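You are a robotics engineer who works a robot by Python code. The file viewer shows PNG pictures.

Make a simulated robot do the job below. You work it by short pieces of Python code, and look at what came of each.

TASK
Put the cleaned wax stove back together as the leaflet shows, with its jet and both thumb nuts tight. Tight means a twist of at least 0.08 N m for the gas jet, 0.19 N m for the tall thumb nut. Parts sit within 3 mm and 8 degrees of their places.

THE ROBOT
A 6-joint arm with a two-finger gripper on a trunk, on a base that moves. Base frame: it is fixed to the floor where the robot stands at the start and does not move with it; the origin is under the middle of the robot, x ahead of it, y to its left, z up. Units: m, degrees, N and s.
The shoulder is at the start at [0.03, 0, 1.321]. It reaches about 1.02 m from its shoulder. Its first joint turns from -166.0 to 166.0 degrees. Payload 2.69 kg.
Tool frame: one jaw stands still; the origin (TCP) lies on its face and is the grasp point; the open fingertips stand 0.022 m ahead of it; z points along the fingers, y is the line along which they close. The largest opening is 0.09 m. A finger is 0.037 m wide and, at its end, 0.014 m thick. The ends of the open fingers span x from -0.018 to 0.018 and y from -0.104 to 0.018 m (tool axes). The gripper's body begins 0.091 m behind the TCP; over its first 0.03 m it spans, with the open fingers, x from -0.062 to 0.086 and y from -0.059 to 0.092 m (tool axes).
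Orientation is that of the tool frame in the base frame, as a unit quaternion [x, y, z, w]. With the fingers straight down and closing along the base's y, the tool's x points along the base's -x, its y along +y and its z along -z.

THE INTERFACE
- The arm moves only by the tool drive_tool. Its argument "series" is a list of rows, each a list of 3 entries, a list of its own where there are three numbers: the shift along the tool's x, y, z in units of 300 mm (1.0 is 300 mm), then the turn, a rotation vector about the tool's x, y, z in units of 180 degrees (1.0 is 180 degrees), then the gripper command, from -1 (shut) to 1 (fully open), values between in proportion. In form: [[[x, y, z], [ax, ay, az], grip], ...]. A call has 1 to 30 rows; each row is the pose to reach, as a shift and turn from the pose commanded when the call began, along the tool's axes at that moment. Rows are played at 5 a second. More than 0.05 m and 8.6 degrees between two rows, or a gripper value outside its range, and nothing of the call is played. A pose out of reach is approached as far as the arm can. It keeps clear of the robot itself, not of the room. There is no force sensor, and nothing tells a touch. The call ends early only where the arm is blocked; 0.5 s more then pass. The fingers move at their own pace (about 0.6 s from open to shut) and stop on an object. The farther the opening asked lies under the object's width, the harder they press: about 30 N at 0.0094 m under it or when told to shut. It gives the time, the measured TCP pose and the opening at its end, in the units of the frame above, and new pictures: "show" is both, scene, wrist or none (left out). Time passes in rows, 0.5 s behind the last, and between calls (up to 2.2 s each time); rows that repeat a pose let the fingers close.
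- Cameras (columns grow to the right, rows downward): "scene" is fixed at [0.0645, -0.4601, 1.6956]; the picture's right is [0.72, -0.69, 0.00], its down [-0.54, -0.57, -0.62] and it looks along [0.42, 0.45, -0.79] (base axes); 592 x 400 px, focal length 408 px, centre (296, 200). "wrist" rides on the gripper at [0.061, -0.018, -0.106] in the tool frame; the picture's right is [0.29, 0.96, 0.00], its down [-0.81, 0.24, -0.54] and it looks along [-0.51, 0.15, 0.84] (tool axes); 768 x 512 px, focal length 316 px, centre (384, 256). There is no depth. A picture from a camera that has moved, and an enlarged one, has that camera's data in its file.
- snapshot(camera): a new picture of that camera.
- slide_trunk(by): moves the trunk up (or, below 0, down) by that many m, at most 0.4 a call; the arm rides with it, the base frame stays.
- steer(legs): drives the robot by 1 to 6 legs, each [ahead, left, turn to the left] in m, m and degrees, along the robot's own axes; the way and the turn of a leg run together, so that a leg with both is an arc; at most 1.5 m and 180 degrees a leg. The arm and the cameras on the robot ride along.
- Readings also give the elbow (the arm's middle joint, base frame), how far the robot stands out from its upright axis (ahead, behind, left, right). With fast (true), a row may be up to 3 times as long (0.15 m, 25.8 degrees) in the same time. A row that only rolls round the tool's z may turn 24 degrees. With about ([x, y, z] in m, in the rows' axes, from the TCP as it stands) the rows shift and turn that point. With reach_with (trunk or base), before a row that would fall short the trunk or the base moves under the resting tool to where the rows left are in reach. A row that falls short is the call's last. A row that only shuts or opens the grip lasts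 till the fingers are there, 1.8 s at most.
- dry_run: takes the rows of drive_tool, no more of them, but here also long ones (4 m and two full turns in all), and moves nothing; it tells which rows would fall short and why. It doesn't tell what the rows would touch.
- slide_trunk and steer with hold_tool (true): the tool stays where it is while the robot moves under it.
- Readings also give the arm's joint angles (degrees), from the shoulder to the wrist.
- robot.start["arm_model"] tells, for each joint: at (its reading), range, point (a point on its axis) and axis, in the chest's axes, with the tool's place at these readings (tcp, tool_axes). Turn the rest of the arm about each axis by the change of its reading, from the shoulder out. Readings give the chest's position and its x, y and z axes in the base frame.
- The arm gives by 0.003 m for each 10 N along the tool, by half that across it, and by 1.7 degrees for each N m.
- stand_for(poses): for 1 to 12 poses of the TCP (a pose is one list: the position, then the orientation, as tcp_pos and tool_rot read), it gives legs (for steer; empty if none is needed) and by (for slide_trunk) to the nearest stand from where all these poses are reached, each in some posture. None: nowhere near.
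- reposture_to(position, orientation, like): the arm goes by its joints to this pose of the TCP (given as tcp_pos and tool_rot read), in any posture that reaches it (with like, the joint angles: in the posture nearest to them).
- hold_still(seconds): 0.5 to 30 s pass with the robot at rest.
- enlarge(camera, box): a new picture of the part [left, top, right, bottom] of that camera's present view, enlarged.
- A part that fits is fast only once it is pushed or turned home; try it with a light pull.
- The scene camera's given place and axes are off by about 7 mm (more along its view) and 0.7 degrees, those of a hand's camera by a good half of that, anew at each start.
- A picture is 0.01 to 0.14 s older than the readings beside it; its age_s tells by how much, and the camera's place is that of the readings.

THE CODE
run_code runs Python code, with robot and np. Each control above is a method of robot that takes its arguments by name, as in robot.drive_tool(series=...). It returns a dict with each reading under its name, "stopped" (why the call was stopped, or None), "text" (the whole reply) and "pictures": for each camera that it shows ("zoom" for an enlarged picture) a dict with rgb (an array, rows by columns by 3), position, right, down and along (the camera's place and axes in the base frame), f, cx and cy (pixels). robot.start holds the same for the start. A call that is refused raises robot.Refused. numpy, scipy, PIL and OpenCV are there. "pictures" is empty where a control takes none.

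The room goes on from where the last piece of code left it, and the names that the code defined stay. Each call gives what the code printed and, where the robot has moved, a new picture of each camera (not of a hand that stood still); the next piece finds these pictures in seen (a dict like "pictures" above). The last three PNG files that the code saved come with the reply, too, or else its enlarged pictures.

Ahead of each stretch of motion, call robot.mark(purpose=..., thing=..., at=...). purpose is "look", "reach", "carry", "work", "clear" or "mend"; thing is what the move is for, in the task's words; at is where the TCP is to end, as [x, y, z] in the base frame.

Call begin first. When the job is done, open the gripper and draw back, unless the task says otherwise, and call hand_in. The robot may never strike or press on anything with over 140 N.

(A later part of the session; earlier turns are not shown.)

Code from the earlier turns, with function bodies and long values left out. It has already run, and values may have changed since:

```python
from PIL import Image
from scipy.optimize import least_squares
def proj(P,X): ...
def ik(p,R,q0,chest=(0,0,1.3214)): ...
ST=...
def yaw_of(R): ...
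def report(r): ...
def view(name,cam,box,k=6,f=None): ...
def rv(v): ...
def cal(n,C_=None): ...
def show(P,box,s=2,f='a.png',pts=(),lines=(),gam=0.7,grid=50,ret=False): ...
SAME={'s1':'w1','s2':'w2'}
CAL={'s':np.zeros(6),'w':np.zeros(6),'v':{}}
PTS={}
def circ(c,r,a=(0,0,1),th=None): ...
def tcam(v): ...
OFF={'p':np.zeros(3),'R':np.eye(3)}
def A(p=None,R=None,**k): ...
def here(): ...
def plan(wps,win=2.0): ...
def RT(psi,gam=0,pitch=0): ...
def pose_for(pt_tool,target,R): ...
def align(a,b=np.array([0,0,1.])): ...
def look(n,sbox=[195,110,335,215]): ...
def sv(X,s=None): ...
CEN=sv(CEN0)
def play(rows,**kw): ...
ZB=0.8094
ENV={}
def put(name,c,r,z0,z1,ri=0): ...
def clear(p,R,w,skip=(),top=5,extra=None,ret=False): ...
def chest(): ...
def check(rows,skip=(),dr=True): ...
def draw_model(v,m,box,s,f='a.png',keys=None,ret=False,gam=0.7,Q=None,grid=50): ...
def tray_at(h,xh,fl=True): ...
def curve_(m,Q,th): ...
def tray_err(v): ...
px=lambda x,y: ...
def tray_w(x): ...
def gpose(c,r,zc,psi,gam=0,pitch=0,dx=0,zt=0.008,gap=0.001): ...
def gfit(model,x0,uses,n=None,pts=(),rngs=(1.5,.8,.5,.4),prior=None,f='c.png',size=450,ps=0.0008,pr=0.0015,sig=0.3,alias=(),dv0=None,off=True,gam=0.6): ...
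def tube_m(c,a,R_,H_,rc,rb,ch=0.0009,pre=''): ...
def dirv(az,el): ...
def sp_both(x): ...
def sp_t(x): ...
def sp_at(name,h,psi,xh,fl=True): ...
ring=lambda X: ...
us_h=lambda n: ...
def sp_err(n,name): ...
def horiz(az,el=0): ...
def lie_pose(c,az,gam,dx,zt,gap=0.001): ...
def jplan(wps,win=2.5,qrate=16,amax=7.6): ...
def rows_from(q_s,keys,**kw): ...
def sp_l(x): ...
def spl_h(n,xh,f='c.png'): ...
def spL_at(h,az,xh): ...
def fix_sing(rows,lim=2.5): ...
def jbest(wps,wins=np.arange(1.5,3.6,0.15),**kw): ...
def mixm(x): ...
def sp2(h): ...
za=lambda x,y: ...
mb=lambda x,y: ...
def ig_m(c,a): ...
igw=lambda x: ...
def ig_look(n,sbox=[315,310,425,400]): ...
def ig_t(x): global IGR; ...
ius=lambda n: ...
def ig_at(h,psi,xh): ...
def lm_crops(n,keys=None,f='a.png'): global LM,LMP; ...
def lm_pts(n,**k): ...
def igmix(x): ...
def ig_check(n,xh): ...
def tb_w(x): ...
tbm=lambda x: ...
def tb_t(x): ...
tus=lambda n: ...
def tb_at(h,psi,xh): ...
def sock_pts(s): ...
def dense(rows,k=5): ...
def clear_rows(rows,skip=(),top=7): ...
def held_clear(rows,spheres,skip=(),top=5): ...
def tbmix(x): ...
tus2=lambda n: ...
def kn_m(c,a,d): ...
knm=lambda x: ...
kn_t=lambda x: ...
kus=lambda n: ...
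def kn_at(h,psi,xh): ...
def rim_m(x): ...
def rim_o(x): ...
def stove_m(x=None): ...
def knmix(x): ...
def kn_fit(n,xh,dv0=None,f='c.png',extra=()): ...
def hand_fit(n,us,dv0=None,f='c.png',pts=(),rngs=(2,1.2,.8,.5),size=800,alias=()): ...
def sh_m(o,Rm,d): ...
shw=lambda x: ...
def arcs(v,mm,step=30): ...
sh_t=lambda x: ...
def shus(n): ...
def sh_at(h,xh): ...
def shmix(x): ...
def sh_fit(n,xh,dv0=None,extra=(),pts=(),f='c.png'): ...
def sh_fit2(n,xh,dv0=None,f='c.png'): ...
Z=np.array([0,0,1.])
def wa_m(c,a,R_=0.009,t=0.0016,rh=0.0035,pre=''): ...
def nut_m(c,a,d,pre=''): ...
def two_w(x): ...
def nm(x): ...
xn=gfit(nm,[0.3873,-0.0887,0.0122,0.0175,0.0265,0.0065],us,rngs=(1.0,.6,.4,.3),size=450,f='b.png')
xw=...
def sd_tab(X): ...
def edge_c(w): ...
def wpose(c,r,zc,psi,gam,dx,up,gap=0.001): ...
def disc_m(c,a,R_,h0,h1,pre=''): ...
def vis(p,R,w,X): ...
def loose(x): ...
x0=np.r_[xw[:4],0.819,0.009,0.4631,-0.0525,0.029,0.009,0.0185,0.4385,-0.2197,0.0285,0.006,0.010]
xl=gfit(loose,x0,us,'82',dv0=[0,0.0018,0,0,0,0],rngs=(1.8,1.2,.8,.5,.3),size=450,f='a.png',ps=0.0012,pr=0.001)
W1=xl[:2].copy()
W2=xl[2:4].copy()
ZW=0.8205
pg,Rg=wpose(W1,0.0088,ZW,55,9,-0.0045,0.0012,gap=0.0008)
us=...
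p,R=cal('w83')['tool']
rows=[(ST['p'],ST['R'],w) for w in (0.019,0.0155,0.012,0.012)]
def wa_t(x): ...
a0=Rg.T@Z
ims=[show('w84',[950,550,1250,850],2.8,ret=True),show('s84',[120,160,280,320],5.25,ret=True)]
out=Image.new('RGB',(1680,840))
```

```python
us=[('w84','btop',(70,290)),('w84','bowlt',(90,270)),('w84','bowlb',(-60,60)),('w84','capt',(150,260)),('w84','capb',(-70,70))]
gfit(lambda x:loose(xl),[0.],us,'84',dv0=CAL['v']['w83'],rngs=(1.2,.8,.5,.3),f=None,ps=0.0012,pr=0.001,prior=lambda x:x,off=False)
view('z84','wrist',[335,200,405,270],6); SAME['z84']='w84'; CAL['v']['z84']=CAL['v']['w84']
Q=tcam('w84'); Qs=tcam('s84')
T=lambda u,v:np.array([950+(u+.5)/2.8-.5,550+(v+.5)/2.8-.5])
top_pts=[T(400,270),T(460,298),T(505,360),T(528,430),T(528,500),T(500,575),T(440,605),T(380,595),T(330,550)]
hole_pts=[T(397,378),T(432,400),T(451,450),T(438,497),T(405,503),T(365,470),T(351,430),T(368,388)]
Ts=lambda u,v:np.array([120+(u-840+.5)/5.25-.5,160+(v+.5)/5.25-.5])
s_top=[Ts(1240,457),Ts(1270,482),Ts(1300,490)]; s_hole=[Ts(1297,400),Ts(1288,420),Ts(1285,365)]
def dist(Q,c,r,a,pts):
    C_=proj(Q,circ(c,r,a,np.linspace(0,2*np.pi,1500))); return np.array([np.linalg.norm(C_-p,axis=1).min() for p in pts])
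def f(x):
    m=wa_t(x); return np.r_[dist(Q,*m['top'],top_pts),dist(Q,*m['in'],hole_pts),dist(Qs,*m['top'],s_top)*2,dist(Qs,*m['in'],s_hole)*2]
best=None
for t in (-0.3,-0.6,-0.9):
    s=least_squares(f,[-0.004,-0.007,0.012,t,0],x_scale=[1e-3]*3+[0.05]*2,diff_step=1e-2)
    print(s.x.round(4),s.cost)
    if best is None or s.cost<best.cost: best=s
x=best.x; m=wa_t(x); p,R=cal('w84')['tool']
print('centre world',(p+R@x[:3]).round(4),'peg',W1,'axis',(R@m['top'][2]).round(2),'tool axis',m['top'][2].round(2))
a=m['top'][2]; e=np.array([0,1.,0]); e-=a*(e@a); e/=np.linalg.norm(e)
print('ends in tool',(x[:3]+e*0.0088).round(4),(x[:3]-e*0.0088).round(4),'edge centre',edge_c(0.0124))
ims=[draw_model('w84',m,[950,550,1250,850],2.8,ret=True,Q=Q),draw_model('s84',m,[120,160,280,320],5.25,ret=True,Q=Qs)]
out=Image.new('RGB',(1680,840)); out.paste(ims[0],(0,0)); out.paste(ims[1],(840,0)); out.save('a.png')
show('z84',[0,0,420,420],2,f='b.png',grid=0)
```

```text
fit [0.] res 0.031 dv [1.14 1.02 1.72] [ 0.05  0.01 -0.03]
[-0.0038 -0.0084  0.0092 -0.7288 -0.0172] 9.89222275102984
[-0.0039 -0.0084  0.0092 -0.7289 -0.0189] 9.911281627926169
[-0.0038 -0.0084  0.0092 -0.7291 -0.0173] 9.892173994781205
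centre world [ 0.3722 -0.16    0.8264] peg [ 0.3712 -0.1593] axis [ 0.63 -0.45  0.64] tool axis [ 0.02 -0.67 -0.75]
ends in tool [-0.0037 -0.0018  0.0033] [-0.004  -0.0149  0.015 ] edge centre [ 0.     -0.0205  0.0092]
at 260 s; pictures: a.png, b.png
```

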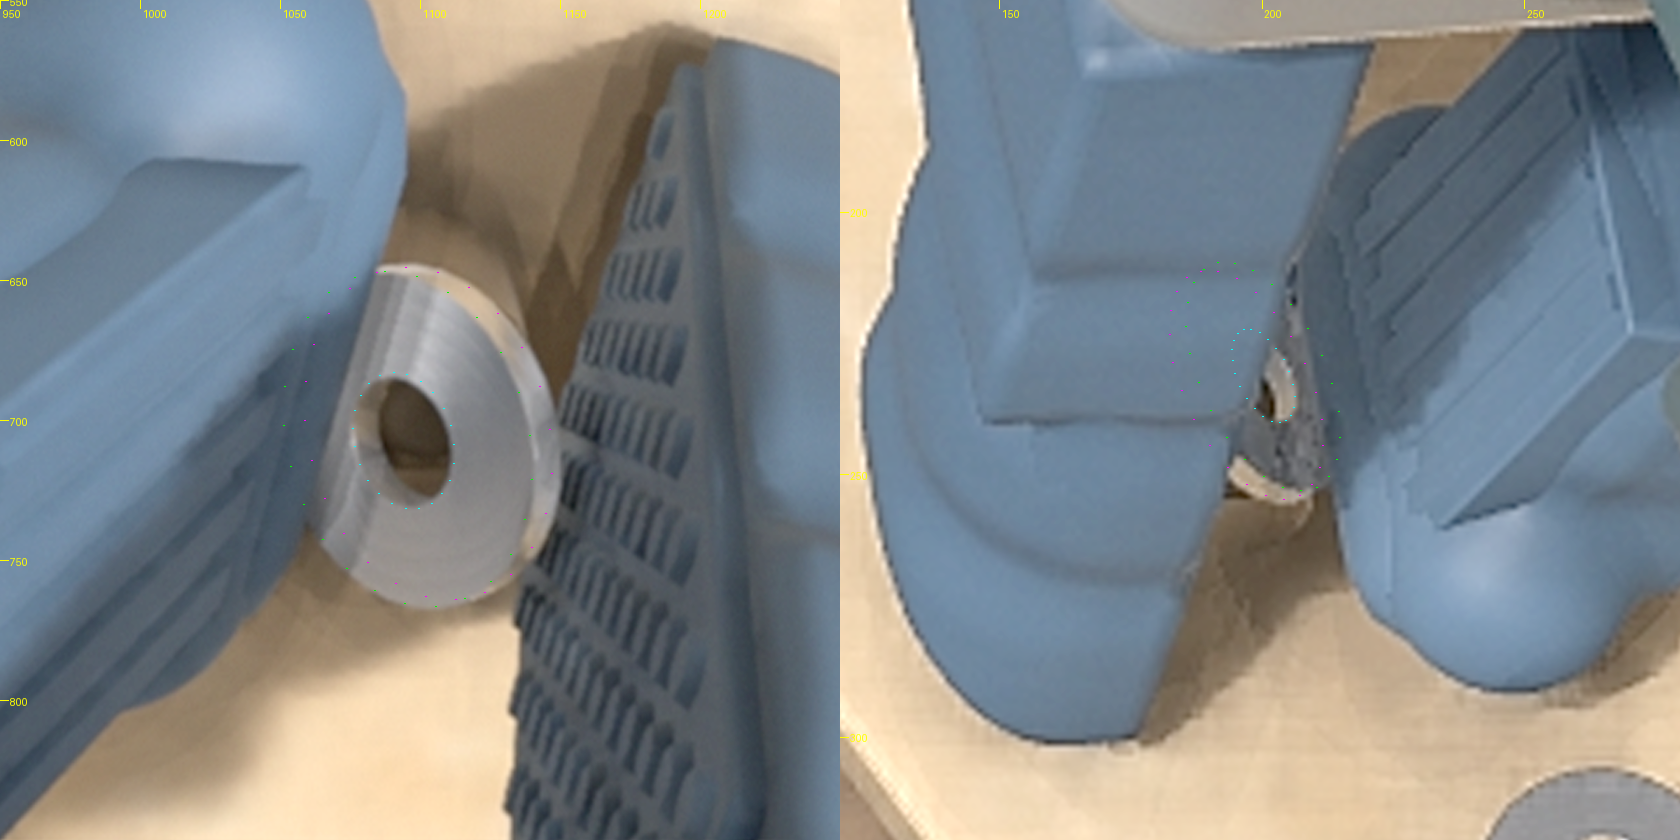

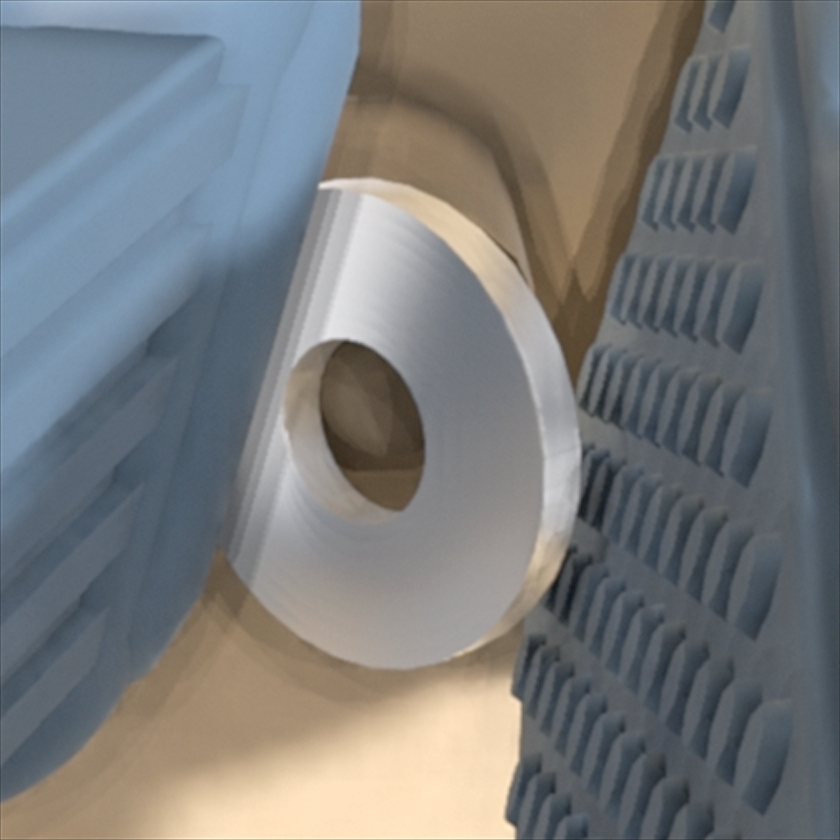

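```python
robot.mark(purpose='mend',thing='washer',at=list(map(float,here()[0])))
play([(ST['p'],ST['R'],0.0152)]*2)
look('85',[270,250,350,330]); view('z85','wrist',[335,200,405,270],6)
ims=[show('z85',[0,0,420,420],2,grid=0,ret=True),show('s85',[120,160,280,320],5.25,ret=True)]
out=Image.new('RGB',(1680,840)); out.paste(ims[0],(0,0)); out.paste(ims[1],(840,0)); out.save('a.png')
```

```text
t 260.5 tcp [ 0.3615 -0.1597  0.8346] yaw 55.4 open 0.0156 | meas-cmd mm [-0.7 -2.   0.5] deg [ 0.26 -0.34  0.09] q [26.4, 44.1, 0.0, 128.0, 4.6, 16.4, -86.4]
at 261 s; pictures: scene, wrist, a.png
```

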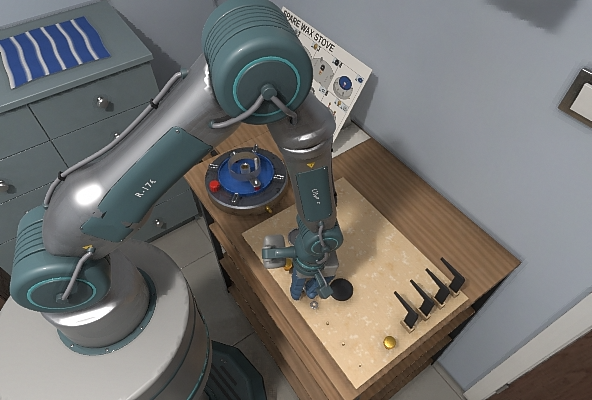

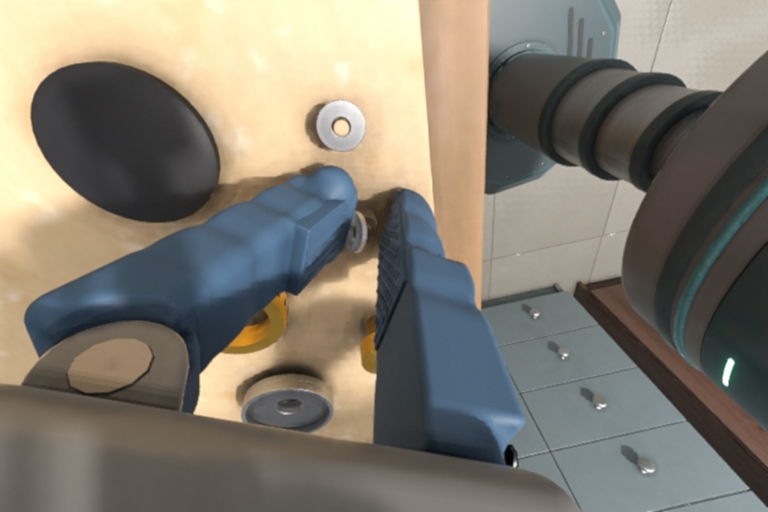

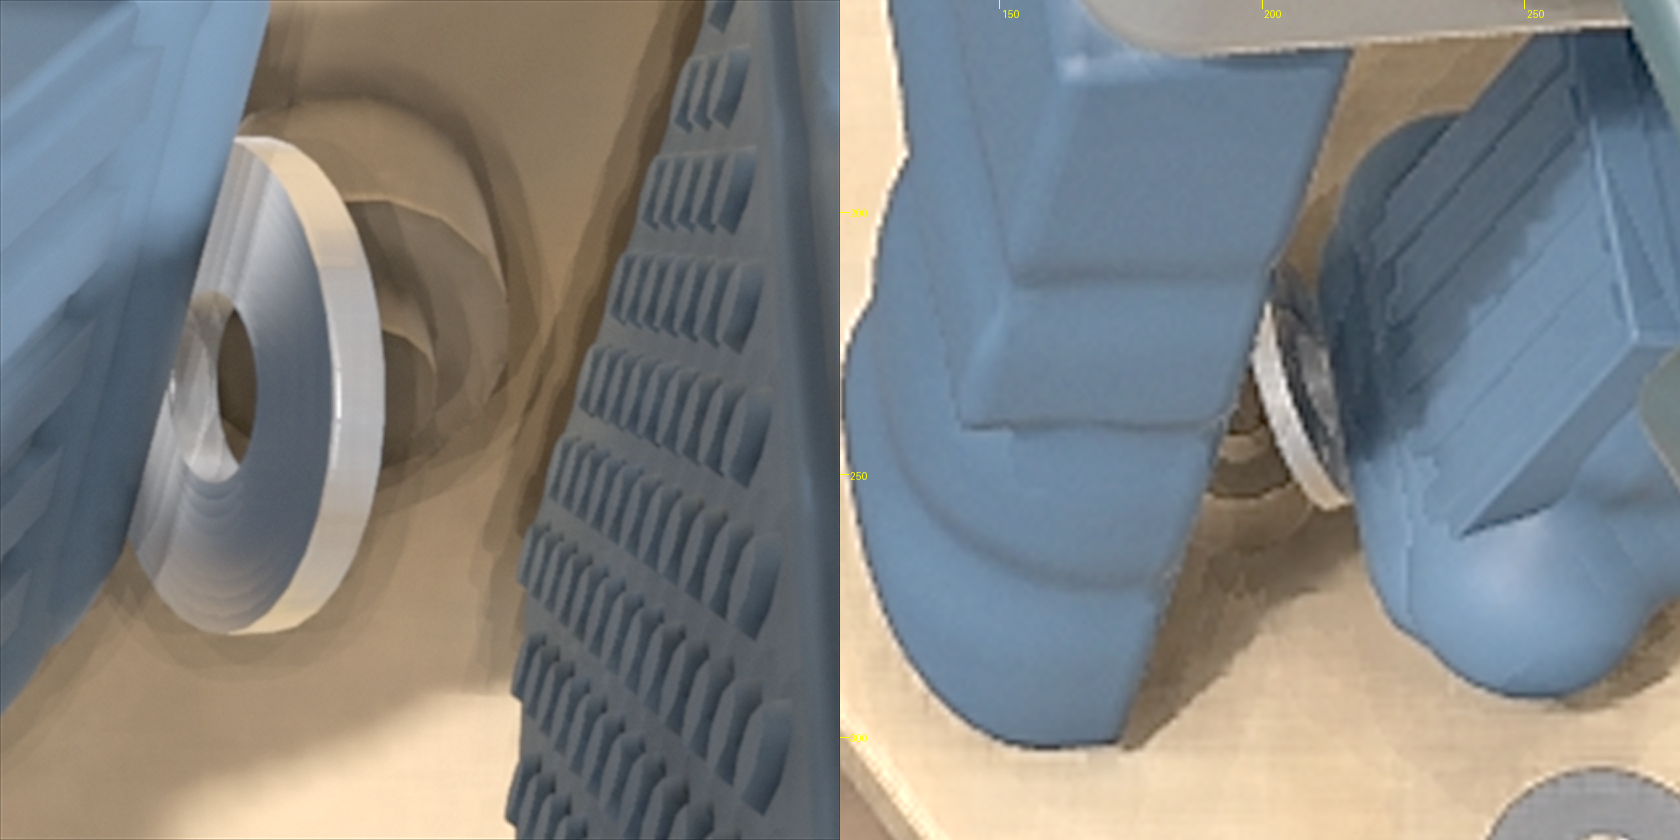

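```python
us=[('w85','btop',(70,290)),('w85','bowlt',(90,270)),('w85','bowlb',(-60,60)),('w85','capt',(150,260)),('w85','capb',(-70,70))]
gfit(lambda x:loose(xl),[0.],us,'85',dv0=CAL['v']['w84'],rngs=(1.2,.8,.5,.3),f=None,ps=0.0012,pr=0.001,prior=lambda x:x,off=True)
SAME['z85']='w85'; CAL['v']['z85']=CAL['v']['w85']
Q=cal('z85'); Qs=cal('s85')
T=lambda u,v:np.array([(u+.5)/2-.5,(v+.5)/2-.5])
Ts=lambda u,v:np.array([120+(u-840+.5)/5.25-.5,160+(v+.5)/5.25-.5])
top_pts=[T(240,140),T(272,168),T(300,218),T(322,290),T(333,380),T(328,460),T(305,555),T(270,615),T(228,633),T(185,620),T(140,565)]
bot_pts=[T(290,145),T(330,185),T(365,255),T(383,350),T(380,460),T(355,545),T(315,612),T(280,630)]
hole_pts=[T(213,291),T(243,320),T(257,385),T(245,450),T(218,482),T(188,455),T(171,390)]
s_top=[Ts(1272,310),Ts(1290,385),Ts(1320,455),Ts(1345,495)]; s_bot=[Ts(1253,360),Ts(1275,430),Ts(1305,490)]
def wa_w(x): return wa_m(x[:3],rv([x[3],x[4],0])@Z,0.0088,0.0016,0.0036)
def f(x):
    m=wa_w(x); return np.r_[dist(Q,*m['top'],top_pts),dist(Q,*m['bot'],bot_pts),dist(Q,*m['in'],hole_pts),dist(Qs,*m['top'],s_top)*3,dist(Qs,*m['bot'],s_bot)*3]
from scipy.optimize import minimize
uo=-RT(55)[:,1]; ax=np.cross(Z,uo)
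best=None
for zc in (0.819,0.822,0.825):
    x0=np.r_[W1+uo[:2]*0.006,zc,(ax*1.15)[:2]]; sc=np.array([1e-3]*3+[0.05]*2)
    s=least_squares(lambda y:f(x0+(y-10)*sc),np.full(5,10.),diff_step=3e-3); x=x0+(s.x-10)*sc
    print(x.round(4),s.cost)
    if best is None or s.cost<best[0]: best=(s.cost,x)
x=best[1]; m=wa_w(x); a=m['top'][2]; p,R=cal('w85')['tool']
print('tilt',np.degrees(np.arccos(a[2])),'az',np.degrees(np.arctan2(a[1],a[0])),'u,v of centre',(x[:2]-W1)@uo[:2],(x[:2]-W1)@ax[:2])
e=Z-a*a[2]; e/=np.linalg.norm(e)
for nm_,X in (('centre',x[:3]),('hi',x[:3]+e*0.0088),('lo',x[:3]-e*0.0088)): print(nm_,'u %.1f z %.1f'%((X[:2]-W1)@uo[:2]*1000,(X[2]-ZB)*1000),'tool',(R.T@(X-p)*1000).round(1))
E=p+R@edge_c(0.0156); print('edge centre u %.1f z %.1f'%((E[:2]-W1)@uo[:2]*1000,(E[2]-ZB)*1000)); E=p+R@np.array([0,0,0.024]); print('fixed tip u %.1f z %.1f'%((E[:2]-W1)@uo[:2]*1000,(E[2]-ZB)*1000))
m.update({'pedb':(np.r_[W1,ZB],0.006,Z),'pedt':(np.r_[W1,ZB+0.0103],0.006,Z),'pegt':(np.r_[W1,ZB+0.0143],0.0027,Z)})
ims=[draw_model('z85',m,[0,0,420,420],2,ret=True,grid=0),draw_model('s85',m,[120,160,280,320],5.25,ret=True)]
out=Image.new('RGB',(1680,840)); out.paste(ims[0],(0,0)); out.paste(ims[1],(840,0)); out.save('a.png')
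xwa=x.copy()
```

```text
fit [0.] res 0.026 dv [1.39 1.59 1.28] [ 0.01  0.01 -0.02]
OFF [ 1.2  -0.57  1.6 ] [ 0.26 -0.29  0.17]
[ 0.3752 -0.1624  0.8252  0.6943  0.9822] 89.59330369838501
[ 0.3752 -0.1624  0.8252  0.6942  0.9818] 89.5944205417142
[ 0.3752 -0.1624  0.8252  0.6944  0.9814] 89.59778069945942
tilt 68.91512654351683 az -35.25523933390028 u,v of centre 0.00515213399848151 -0.00024963910295192873
centre u 5.2 z 15.8 tool [ -3.3 -13.5   8.5]
hi u 2.0 z 24.0 tool [-3.4 -9.1  0.9]
lo u 8.3 z 7.6 tool [ -3.3 -17.9  16.1]
edge centre u 15.1 z 12.6
fixed tip u -10.5 z 2.6
at 261 s; pictures: a.png
```

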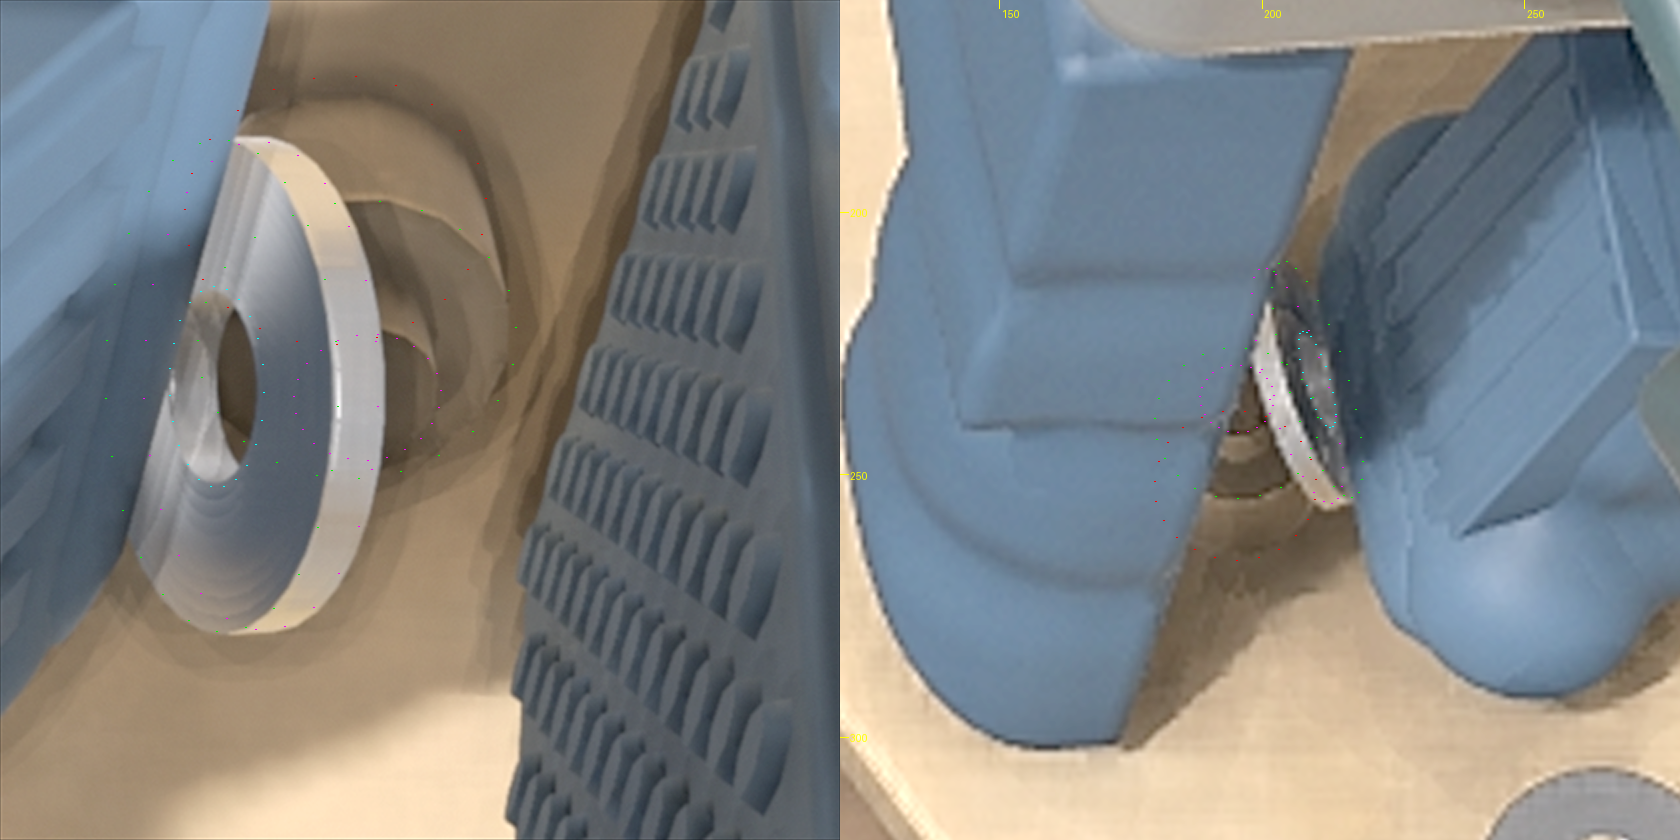

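```python
def trunk(by):
    r=robot.slide_trunk(by=by); ST['last']=r; ST['p']=ST['p']+[0,0,by]; report(r); print(r['chest position']); return r
print(ST['last']['chest position'])
def wlook(n):
    look(n,[270,250,350,330]); view('z'+n,'wrist',[335,190,405,260],6); SAME['z'+n]='w'+n
    ims=[show('z'+n,[0,0,420,420],2,grid=0,ret=True),show('s'+n,[120,160,280,320],5.25,ret=True)]
    out=Image.new('RGB',(1680,840)); out.paste(ims[0],(0,0)); out.paste(ims[1],(840,0)); out.save('a.png')
r=trunk(0.0012); print(r['text'][:200])
wlook('86')
```

```text
[0.0036, -0.001, 1.173]
t 261.3 tcp [ 0.3625 -0.1593  0.8363] yaw 55.5 open 0.0149 | meas-cmd mm [ 0.3 -1.6  1. ] deg [ 0.27 -0.35  0.19] q [26.5, 43.9, 0.0, 128.0, 4.5, 16.7, -86.4] 
[0.0035, -0.0009, 1.173]
t: 261.3
tcp_pos: [0.3625, -0.1593, 0.8363]
tool_rot: [-0.464, 0.883, 0.068, -0.034]
opening: 0.0149
joint angles: [26.5, 43.9, 0.0, 128.0, 4.5, 16.7, -86.4]
elbow: [0.3057, -0.1344, 1.4347]
trunk tra
at 262 s; pictures: scene, wrist, a.png
```

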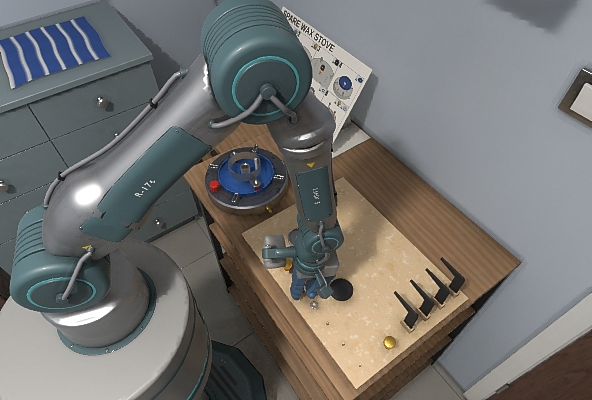

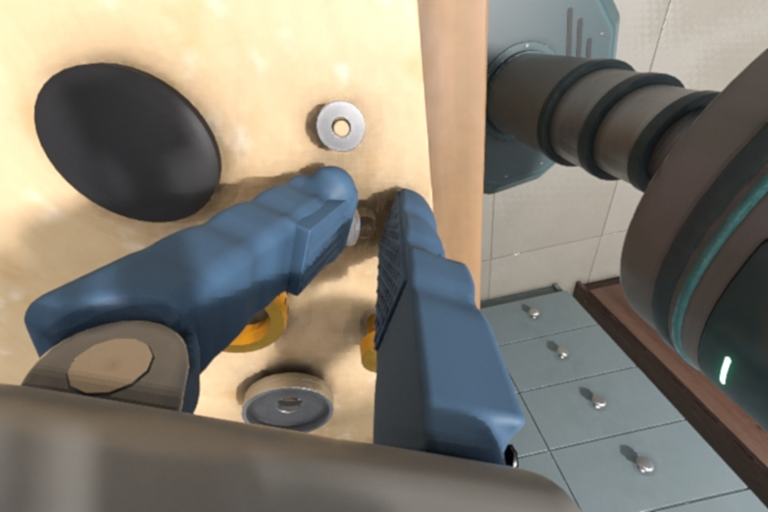

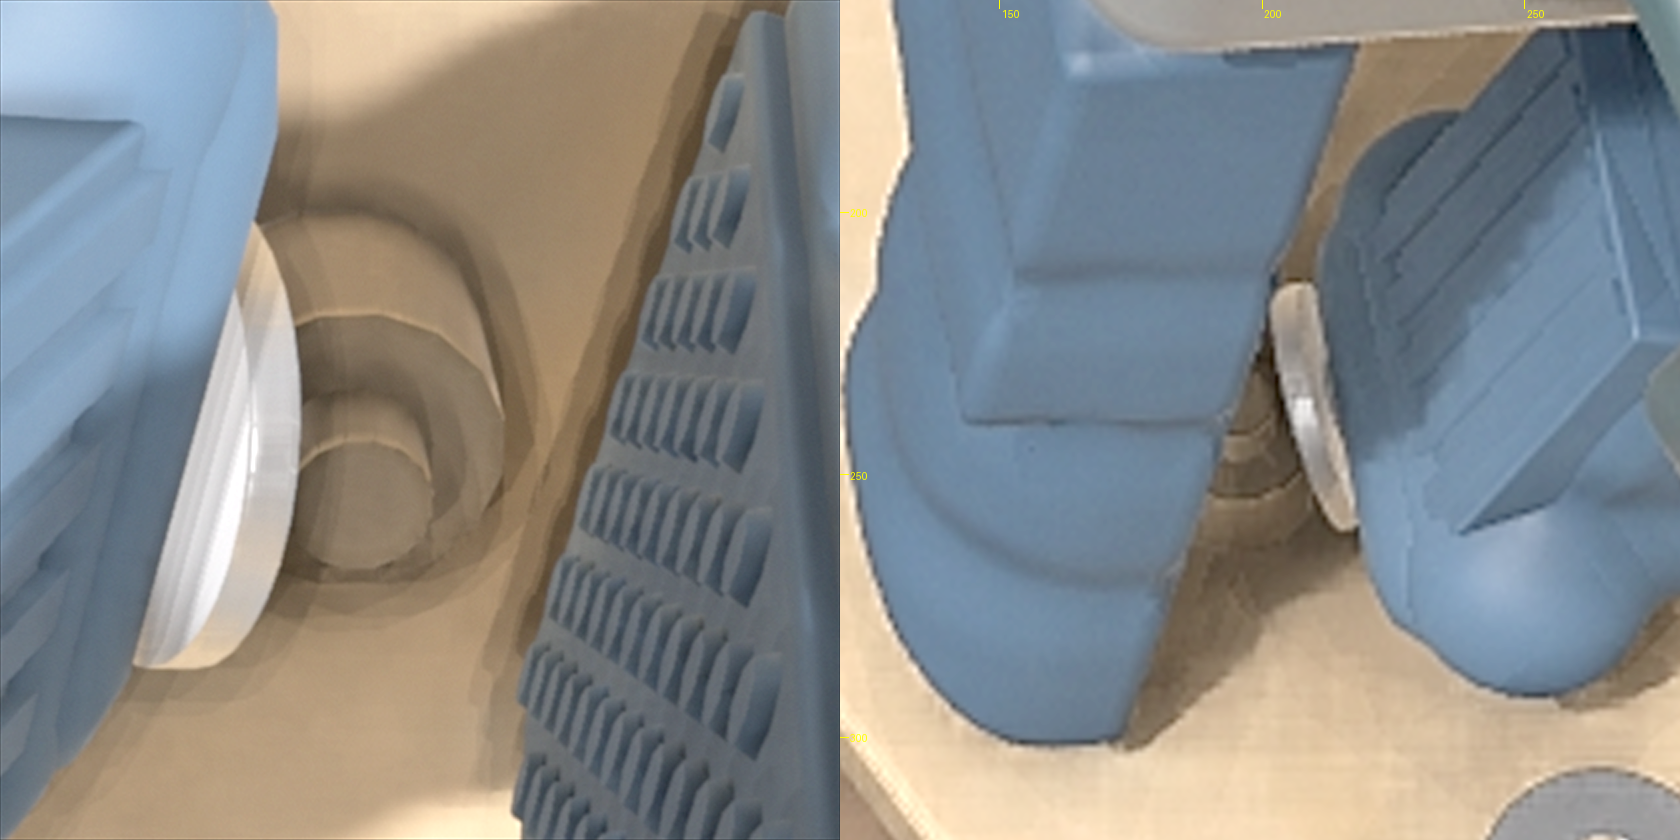

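```python
def hfit(n,prev):
    us=[('w'+n,'btop',(70,290)),('w'+n,'bowlt',(90,270)),('w'+n,'bowlb',(-60,60)),('w'+n,'capt',(150,260)),('w'+n,'capb',(-70,70))]
    gfit(lambda x:loose(xl),[0.],us,n,dv0=CAL['v']['w'+prev],rngs=(1.8,1.2,.8,.5,.3),f=None,ps=0.0012,pr=0.001,prior=lambda x:x,off=True)
    CAL['v']['z'+n]=CAL['v']['w'+n]
hfit('86','85')
def wfit(n,top,bot,hole,stop,sbot,x0,w):
    Q=cal('z'+n); Qs=cal('s'+n)
    top,bot,hole=[[T(*p) for p in L] for L in (top,bot,hole)]; stop,sbot=[[Ts(*p) for p in L] for L in (stop,sbot)]
    def f(x):
        m=wa_w(x); return np.r_[dist(Q,*m['top'],top),dist(Q,*m['bot'],bot),dist(Q,*m['in'],hole),dist(Qs,*m['top'],stop)*3,dist(Qs,*m['bot'],sbot)*3]
    best=None; sc=np.array([1e-3]*3+[0.05]*2)
    for dz in (-0.003,0,0.003):
        x1=np.array(x0)+[0,0,dz,0,0]
        s=least_squares(lambda y:f(x1+(y-10)*sc),np.full(5,10.),diff_step=3e-3); x=x1+(s.x-10)*sc
        if best is None or s.cost<best[0]: best=(s.cost,x)
    x=best[1]; m=wa_w(x); a=m['top'][2]; p,R=cal('w'+n)['tool']; print(x.round(4),'cost',best[0])
    print('tilt %.1f az %.1f'%(np.degrees(np.arccos(a[2])),np.degrees(np.arctan2(a[1],a[0]))),'v of centre %.1f'%((x[:2]-W1)@ax[:2]*1000))
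    e=Z-a*a[2]; e/=np.linalg.norm(e)
    for nm_,X in (('centre',x[:3]),('hi',x[:3]+e*0.0088),('lo',x[:3]-e*0.0088)): print(nm_,'u %.1f z %.1f'%((X[:2]-W1)@uo[:2]*1000,(X[2]-ZB)*1000),'tool',(R.T@(X-p)*1000).round(1))
    E=p+R@edge_c(w); print('edge centre u %.1f z %.1f'%((E[:2]-W1)@uo[:2]*1000,(E[2]-ZB)*1000)); E=p+R@np.array([0,0,0.024]); print('fixed tip u %.1f z %.1f'%((E[:2]-W1)@uo[:2]*1000,(E[2]-ZB)*1000))
    m.update({'pedb':(np.r_[W1,ZB],0.006,Z),'pedt':(np.r_[W1,ZB+0.0103],0.006,Z),'pegt':(np.r_[W1,ZB+0.0143],0.0027,Z)})
    ims=[draw_model('z'+n,m,[0,0,420,420],2,ret=True,grid=0),draw_model('s'+n,m,[120,160,280,320],5.25,ret=True)]
    out=Image.new('RGB',(1680,840)); out.paste(ims[0],(0,0)); out.paste(ims[1],(840,0)); out.save('a.png'); return x
xwb=wfit('86',[(234,295),(246,360),(251,440),(243,520),(222,600),(190,648),(155,664)],[(262,228),(285,290),(298,370),(300,450),(290,540),(262,620),(222,663)],[],[(1305,290),(1315,370),(1335,445),(1356,510)],[(1272,320),(1285,400),(1308,470),(1335,522)],np.r_[W1+uo[:2]*0.007,0.819,(ax*1.3)[:2]],0.0152)
```

```text
fit [0.] res 0.032 dv [0.26 1.06 0.61] [ 0.05  0.02 -0.04]
OFF [ 1.02 -0.95  1.8 ] [ 0.25 -0.22  0.16]
[ 0.3765 -0.1626  0.8198  0.715   1.1164] cost 63.9679412772956
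tilt 76.0 az -32.6 v of centre 0.3
centre u 6.3 z 10.4 tool [ -4.3 -15.7  15.1]
hi u 4.2 z 18.9 tool [ -4.2 -12.3   7. ]
lo u 8.5 z 1.9 tool [ -4.4 -19.1  23.2]
edge centre u 14.7 z 14.2
fixed tip u -10.5 z 4.0
at 262 s; pictures: a.png
```

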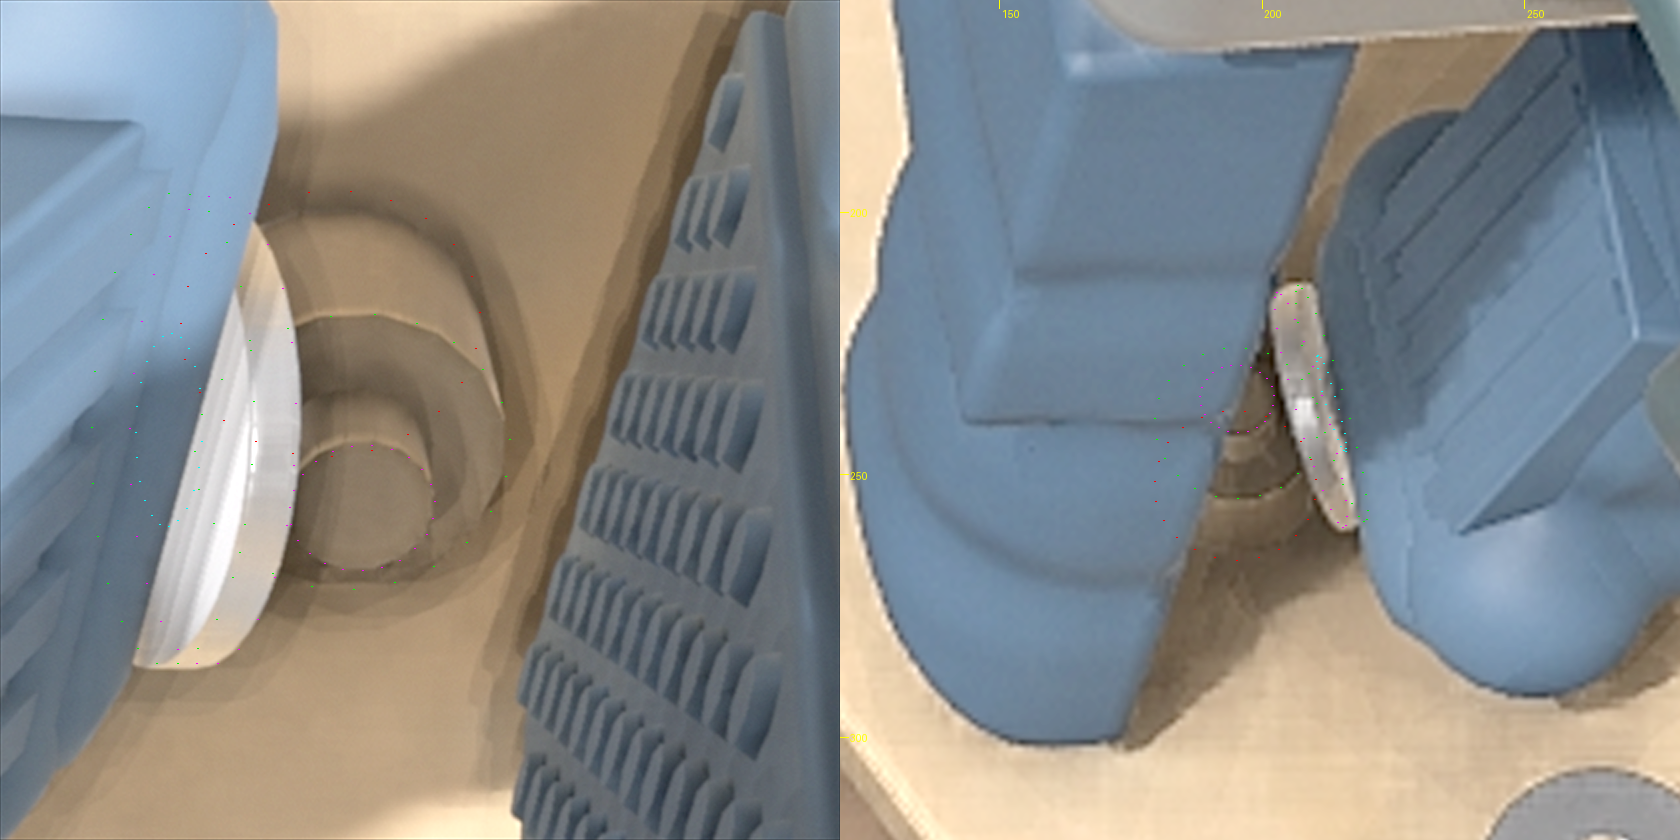

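```python
def ped(x): return {'pb':(np.r_[x[0],x[1],x[2]],x[4],Z),'pt':(np.r_[x[0],x[1],x[3]],x[4],Z),'gt':(np.r_[x[0],x[1],x[5]],x[6],Z)}
Q=cal('z86'); Qs=cal('s86')
pb=[T(300,214),T(345,211),T(390,218),T(430,242),T(465,285)]; pt=[T(300,325),T(350,313),T(400,316),T(445,336),T(485,385),T(503,440)]; gt=[T(305,465),T(345,441),T(395,445),T(425,475),T(430,520),T(400,560),T(355,569),T(315,548)]
spb=[Ts(1235,548),Ts(1270,543),Ts(1300,522)]; spt=[Ts(1205,492),Ts(1240,499),Ts(1280,490)]; sgt=[Ts(1240,435),Ts(1270,425)]
def f(x):
    m=ped(x); return np.r_[dist(Q,*m['pb'],pb),dist(Q,*m['pt'],pt),dist(Q,*m['gt'],gt),2*dist(Qs,*m['pb'],spb),3*dist(Qs,*m['pt'],spt),3*dist(Qs,*m['gt'],sgt)]
x0=np.r_[W1,ZB+0.001,ZB+0.0103,0.006,ZB+0.0143,0.0027]
s=least_squares(lambda y:f(x0+(y-10)*1e-3),np.full(7,10.),diff_step=3e-3); xp=x0+(s.x-10)*1e-3
print('pedestal',xp[:2].round(4),'base %.1f top %.1f peg %.1f R %.2f r %.2f'%((xp[2]-ZB)*1e3,(xp[3]-ZB)*1e3,(xp[5]-ZB)*1e3,xp[4]*1e3,xp[6]*1e3),s.cost)
put('ped1',W1,0.006,ZB,ZB+0.0103); put('pg1',W1,0.0027,ZB,ZB+0.0143); put('ped2',W2,0.006,ZB,ZB+0.0103); ENV.pop('w1')
put('nut1',xn[:2],0.0125,ZB,ZB+0.030)
aw=wa_w(xwb)['top'][2]; azw=np.degrees(np.arctan2(aw[1],aw[0])); psi=azw+180
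for gam,zt in ((11,0.0135),(11,0.013)):
    R=RT(psi,gam); p=pose_for([-0.0075,-0.0098,zt],xwb[:3],R); a=A(p,R)
    print(psi,p.round(4),ik(a['p'],a['R'],[25,44,0,128,-45,14,-120],chest())[0].round(0)); clear(p,R,0.023,top=8); clear(p,R,0.016,top=4)
nt=R.T@aw; print('normal in tool',nt.round(3))
# placing on studR
def place_R(nt,az):
    R1=align(nt).copy(); z=R1@np.array([0,0,1.]); return rv([0,0,np.radians(az)-np.arctan2(z[1],z[0])])@R1
for az in (55,68,79,90):
    Rp=place_R(nt,az); pp=pose_for([-0.0075,-0.0086,0.0132],np.r_[sv(PTS['studR'])[:2],CEN[2]+0.038],Rp); a=A(pp,Rp)
    for q0 in ([-10,50,0,110,90,70,0],[-10,50,0,110,-90,70,0],[-10,50,0,110,90,-70,0],[-10,50,0,110,-90,-70,0]):
        q,e=ik(a['p'],a['R'],q0,chest())
        if e<0.5: print(az,q.round(0))
    clear(pp,Rp,0.016,top=7)
```

```text
pedestal [ 0.371 -0.16 ] base 2.5 top 10.9 peg 15.2 R 5.65 r 2.69 11.407327706258256
147.36409286641197 [ 0.3791 -0.1726  0.8349] [  20.   44.    0.  129.  -50.   15. -117.]
board/tip 0.1  ped1/fixed 3.8  pg1/fixed 6.2  crown/back 6.8  w2/fixed 8.8  table/tip 11.8  ped2/fixed 11.9  nut1/back 17.2
ped1/edge 2.5  board/tip 2.6  pg1/edge 5.8  w2/fixed 8.8
147.36409286641197 [ 0.379  -0.1727  0.8344] [  20.   44.    0.  129.  -50.   15. -117.]
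board/tip -0.4  ped1/fixed 3.9  pg1/fixed 6.3  crown/back 6.7  w2/fixed 8.5  table/tip 11.3  ped2/fixed 11.7  nut1/back 17.1
board/tip 2.1  ped1/edge 2.4  pg1/edge 5.7  w2/fixed 8.5
normal in tool [ 0.97   0.046 -0.238]
55 [ 13.  63.   0. 132. 115.  82. -17.]
55 [ 13.  63.   0. 132. 115.  82. -17.]
tabs/fixed 0.8  spR/fixed 4.2  studR/fixed 5.2  ring/tip 6.7  trayw/tip 14.4  sock2/back 21.3  trayf/tip 22.1
68 [ 15.  62.   0. 124.  99.  77.  -9.]
68 [ 15.  62.   0. 124.  99.  77.  -9.]
tabs/fixed 0.8  spR/fixed 4.2  studR/fixed 5.2  ring/fixed 10.0  trayw/tip 12.9  trayf/tip 22.1  sock2/back 23.8
79 [ 15.  62.   0. 117.  86.  76.  -2.]
79 [ 15.  62.   0. 117.  86.  76.  -2.]
tabs/fixed 0.8  spR/fixed 4.2  studR/fixed 5.2  ring/fixed 7.7  trayw/tip 12.3  trayf/tip 22.1  stove/tip 24.1
90 [ 14.  64.   0. 109.  75.  78.   5.]
90 [ 14.  64.   0. 109.  75.  78.   5.]
tabs/tip 0.2  spR/fixed 4.2  studR/fixed 5.2  ring/fixed 5.7  trayw/tip 12.1  trayf/tip 22.1  stove/tip 24.1
at 262 s; pictures: none, as the robot has not moved
```

```python
view('z86b','wrist',[290,150,390,290],6); SAME['z86b']='w86'; CAL['v']['z86b']=CAL['v']['w86']
Q=tcam('z86b'); e=edge_c(0.015)
ls=[]
d=Q['position']-e; d[0]=0; D=np.linalg.norm(d); d/=D; s_=np.cross([1,0,0],d)
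if s_[1]<0: s_=-s_
pts=[proj(Q,e+[x,0,0]+0.0074*(0.0074/D*d+s_)) for x in (-0.016,-0.012,-0.008,-0.004,0,0.004,0.008,0.012,0.016)]
pts+=[proj(Q,np.array([x,0,0.024])) for x in (-0.0185,-0.0165)]
show(Q,[0,0,600,840],1.4,f='a.png',pts=pts,grid=0)
```

```text
at 262 s; pictures: a.png
```

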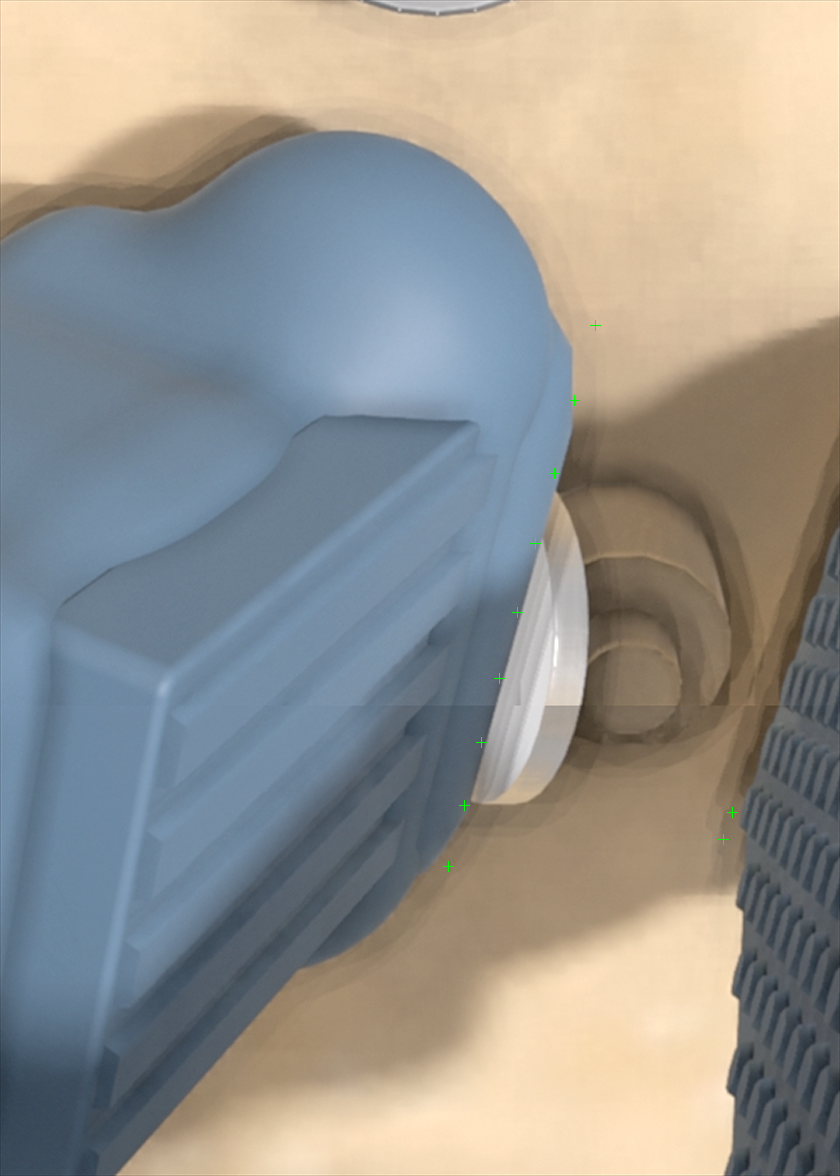

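```python
ZBW=ZB+0.0019
ENV['sw']=lambda X:(lambda L,h:np.hypot(np.maximum(np.linalg.norm(L-h[:,None]*aw,axis=1)-0.0088,0),np.maximum(np.abs(h)-0.0008,0)))(X-xwb[:3],(X-xwb[:3])@aw)
p0,R0_=here()
Rg=RT(psi,9); pg=pose_for([-0.008,-0.0098,0.0144],xwb[:3],Rg); ph=pg+[0,0,0.021]
op=[(ST['p'],ST['R'],0.023)]*1
sav=dict(ST); ST['w']=0.023
rows=op+plan([A(p0+[0,0,0.026],R0_,v=0.012),A(ph+[0,0,0.006],Rg),A(ph,Rg,v=0.008)],win=1.2)
ST.update(sav)
check(rows)
for r in rows[:6]: print(r[0].round(4),round(yaw_of(r[1]),1),r[2],end=' '); clear(r[0]+OFF['p'],OFF['R']@r[1],r[2],top=3)
robot.mark(purpose='mend',thing='washer',at=list(map(float,pg)))
play(rows)
look('87',[270,250,350,330])
m=loose(xl); m.update(wa_m(xwb[:3],aw,0.0088,0.0016,0.0036,'s'))
CAL['v']['w87']=np.array([0.0005,0.001,0.001,0,0,0])
ims=[draw_model('w87',m,[850,400,1450,1000],1.45,ret=True),draw_model('s87',m,[50,100,350,400],2.9,ret=True)]
out=Image.new('RGB',(1740,870)); out.paste(ims[0],(0,0)); out.paste(ims[1],(870,0)); out.save('a.png')
```

```text
17 rows; q min [  21.   39.    0.  128.  -40.   15. -130.] max [ 26.  44.   0. 131.   3.  21. -84.] end [  21.   40.    0.  130.  -40.   15. -129.] max step [1. 2. 0. 0. 4. 1. 4.] err 0.0
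path: sw/edge 0.6 @0.2  ped1/edge 2.1 @0.2  board/tip 3.5 @0.6  pg1/edge 4.6 @0.2  w2/tip 6.0 @0.2  ped2/tip 9.1 @0.2  table/tip 15.2 @0.6
every row is in reach
[ 0.3622 -0.1577  0.8353] 55.2 0.023 ped1/fixed 3.0  board/tip 3.5  pg1/fixed 5.7
[ 0.3622 -0.1577  0.8401] 55.2 0.023 ped1/fixed 3.9  pg1/fixed 6.4  w2/tip 7.4
[ 0.3622 -0.1577  0.8515] 55.2 0.023 pg1/fixed 11.0  sw/edge 11.8  ped1/fixed 12.6
[ 0.3626 -0.1581  0.8602] 57.2 0.023 sw/edge 17.2  pg1/fixed 18.2  ped1/fixed 20.9
[ 0.3638 -0.1592  0.8612] 64.3 0.023 sw/fixed 18.0  pg1/fixed 18.6  ped1/fixed 21.6
[ 0.3652 -0.1604  0.8612] 72.1 0.023 sw/fixed 17.0  pg1/fixed 18.2  ped1/fixed 21.4
t 265.6 tcp [ 0.3785 -0.1739  0.8554] yaw 147.5 open 0.0229 | meas-cmd mm [ 0.2 -1.6  0.6] deg [ 0.07 -0.16  0.29] q [21.1, 40.4, 0.0, 130.5, -40.8, 13.8, -128.4]
at 266 s; pictures: scene, wrist, a.png
```

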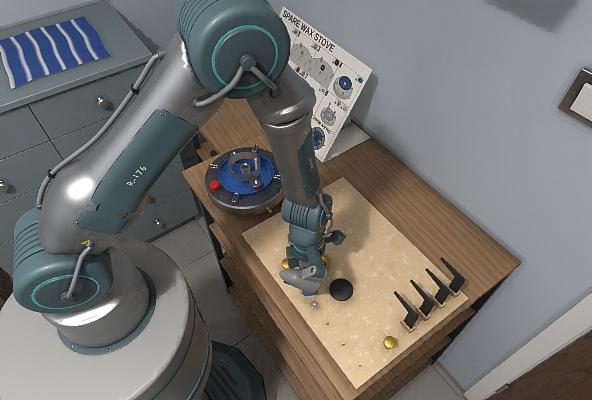

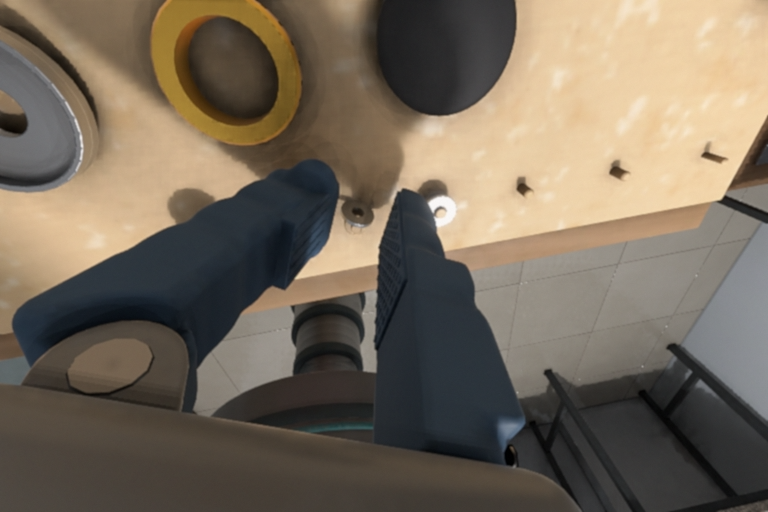

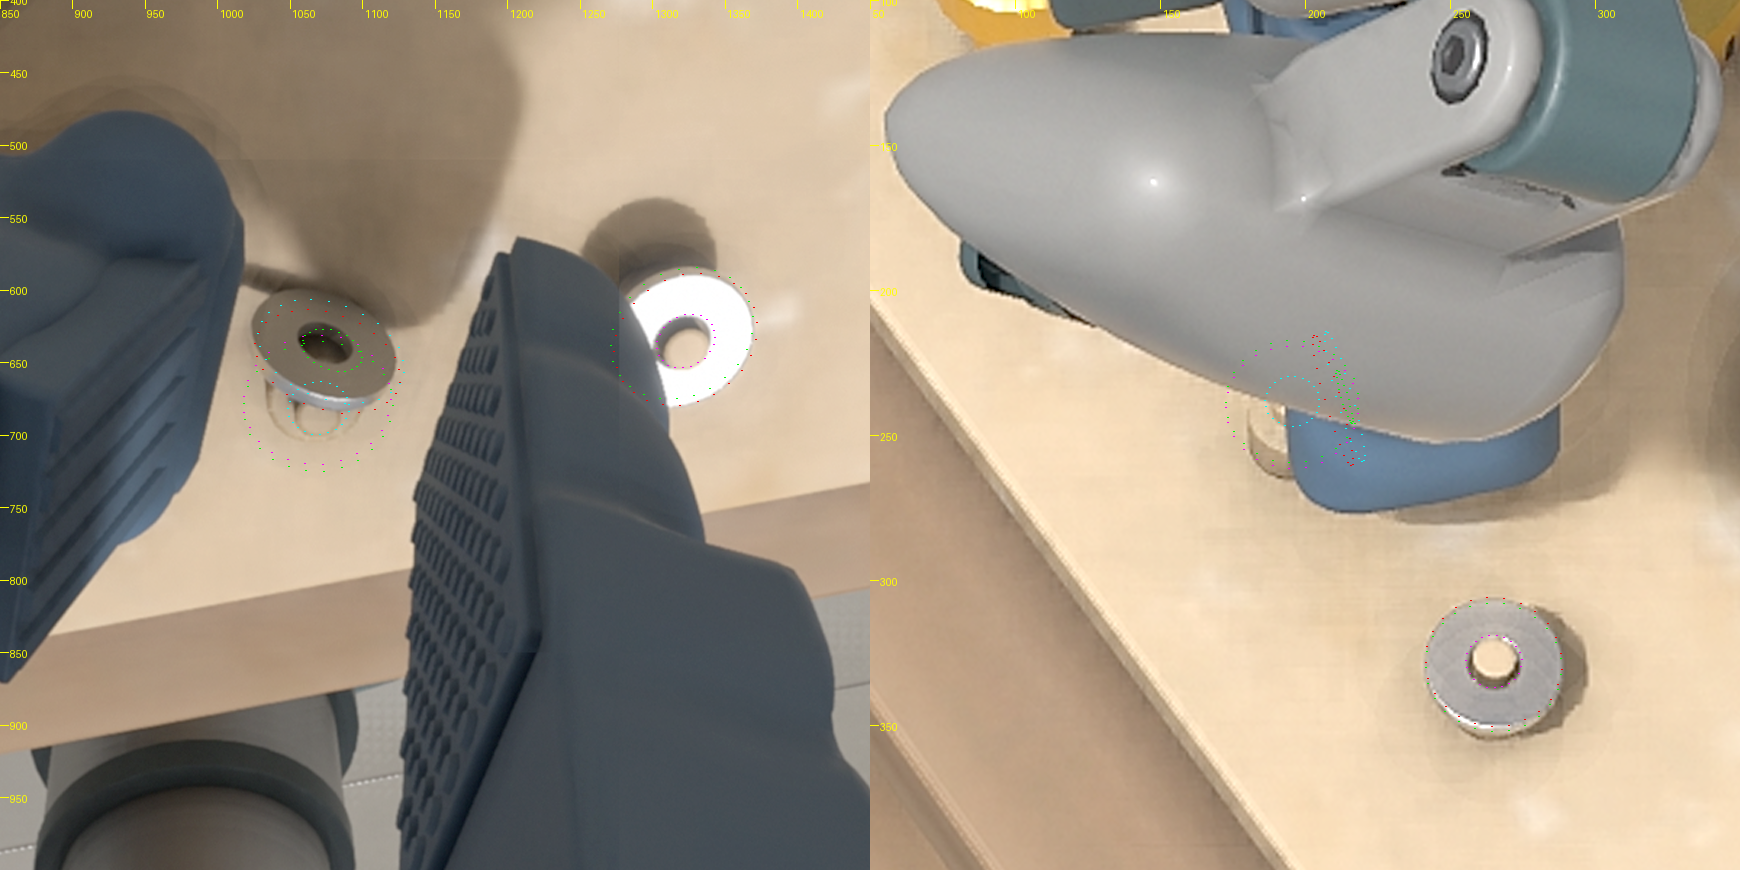

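```python
view('z87','wrist',[325,180,395,250],6); SAME['z87']='w87'
for k in ('ptx',): pass
def m87(x):
    m=loose(xl); m.update(wa_m(x[:3],rv([x[3],x[4],0])@Z,0.0088,0.0016,0.0036,'s')); m.update(ped(xp)); return m
Q=cal('w87'); m=m87(xwb)
arcs('w87',m['btop']) if 'arcs' in globals() else None
us=[('w87','btop',(120,250)),('w87','capt',(130,230)),('w87','bowlt',(-80,60)),('z87','stop',(-80,80)),('z87','sin','all'),('z87','stop',(100,260))]
show('z87',[0,0,420,420],2,f='b.png',grid=0)
ims=[draw_model('w87',m,[0,0,1700,900],1.0,ret=True)]; ims[0].save('c.png')
```

```text
-180 [1345.  670.]; -150 [1363.  652.]; -120 [1372.  629.]; -90 [1367.  607.]; -60 [1350.  592.]; -30 [1325.  589.]; 0 [1299.  598.]; 30 [1280.  618.]; 60 [1273.  642.]; 90 [1279.  663.]; 120 [1297.  676.]; 150 [1321.  679.]
at 266 s; pictures: b.png, c.png
```

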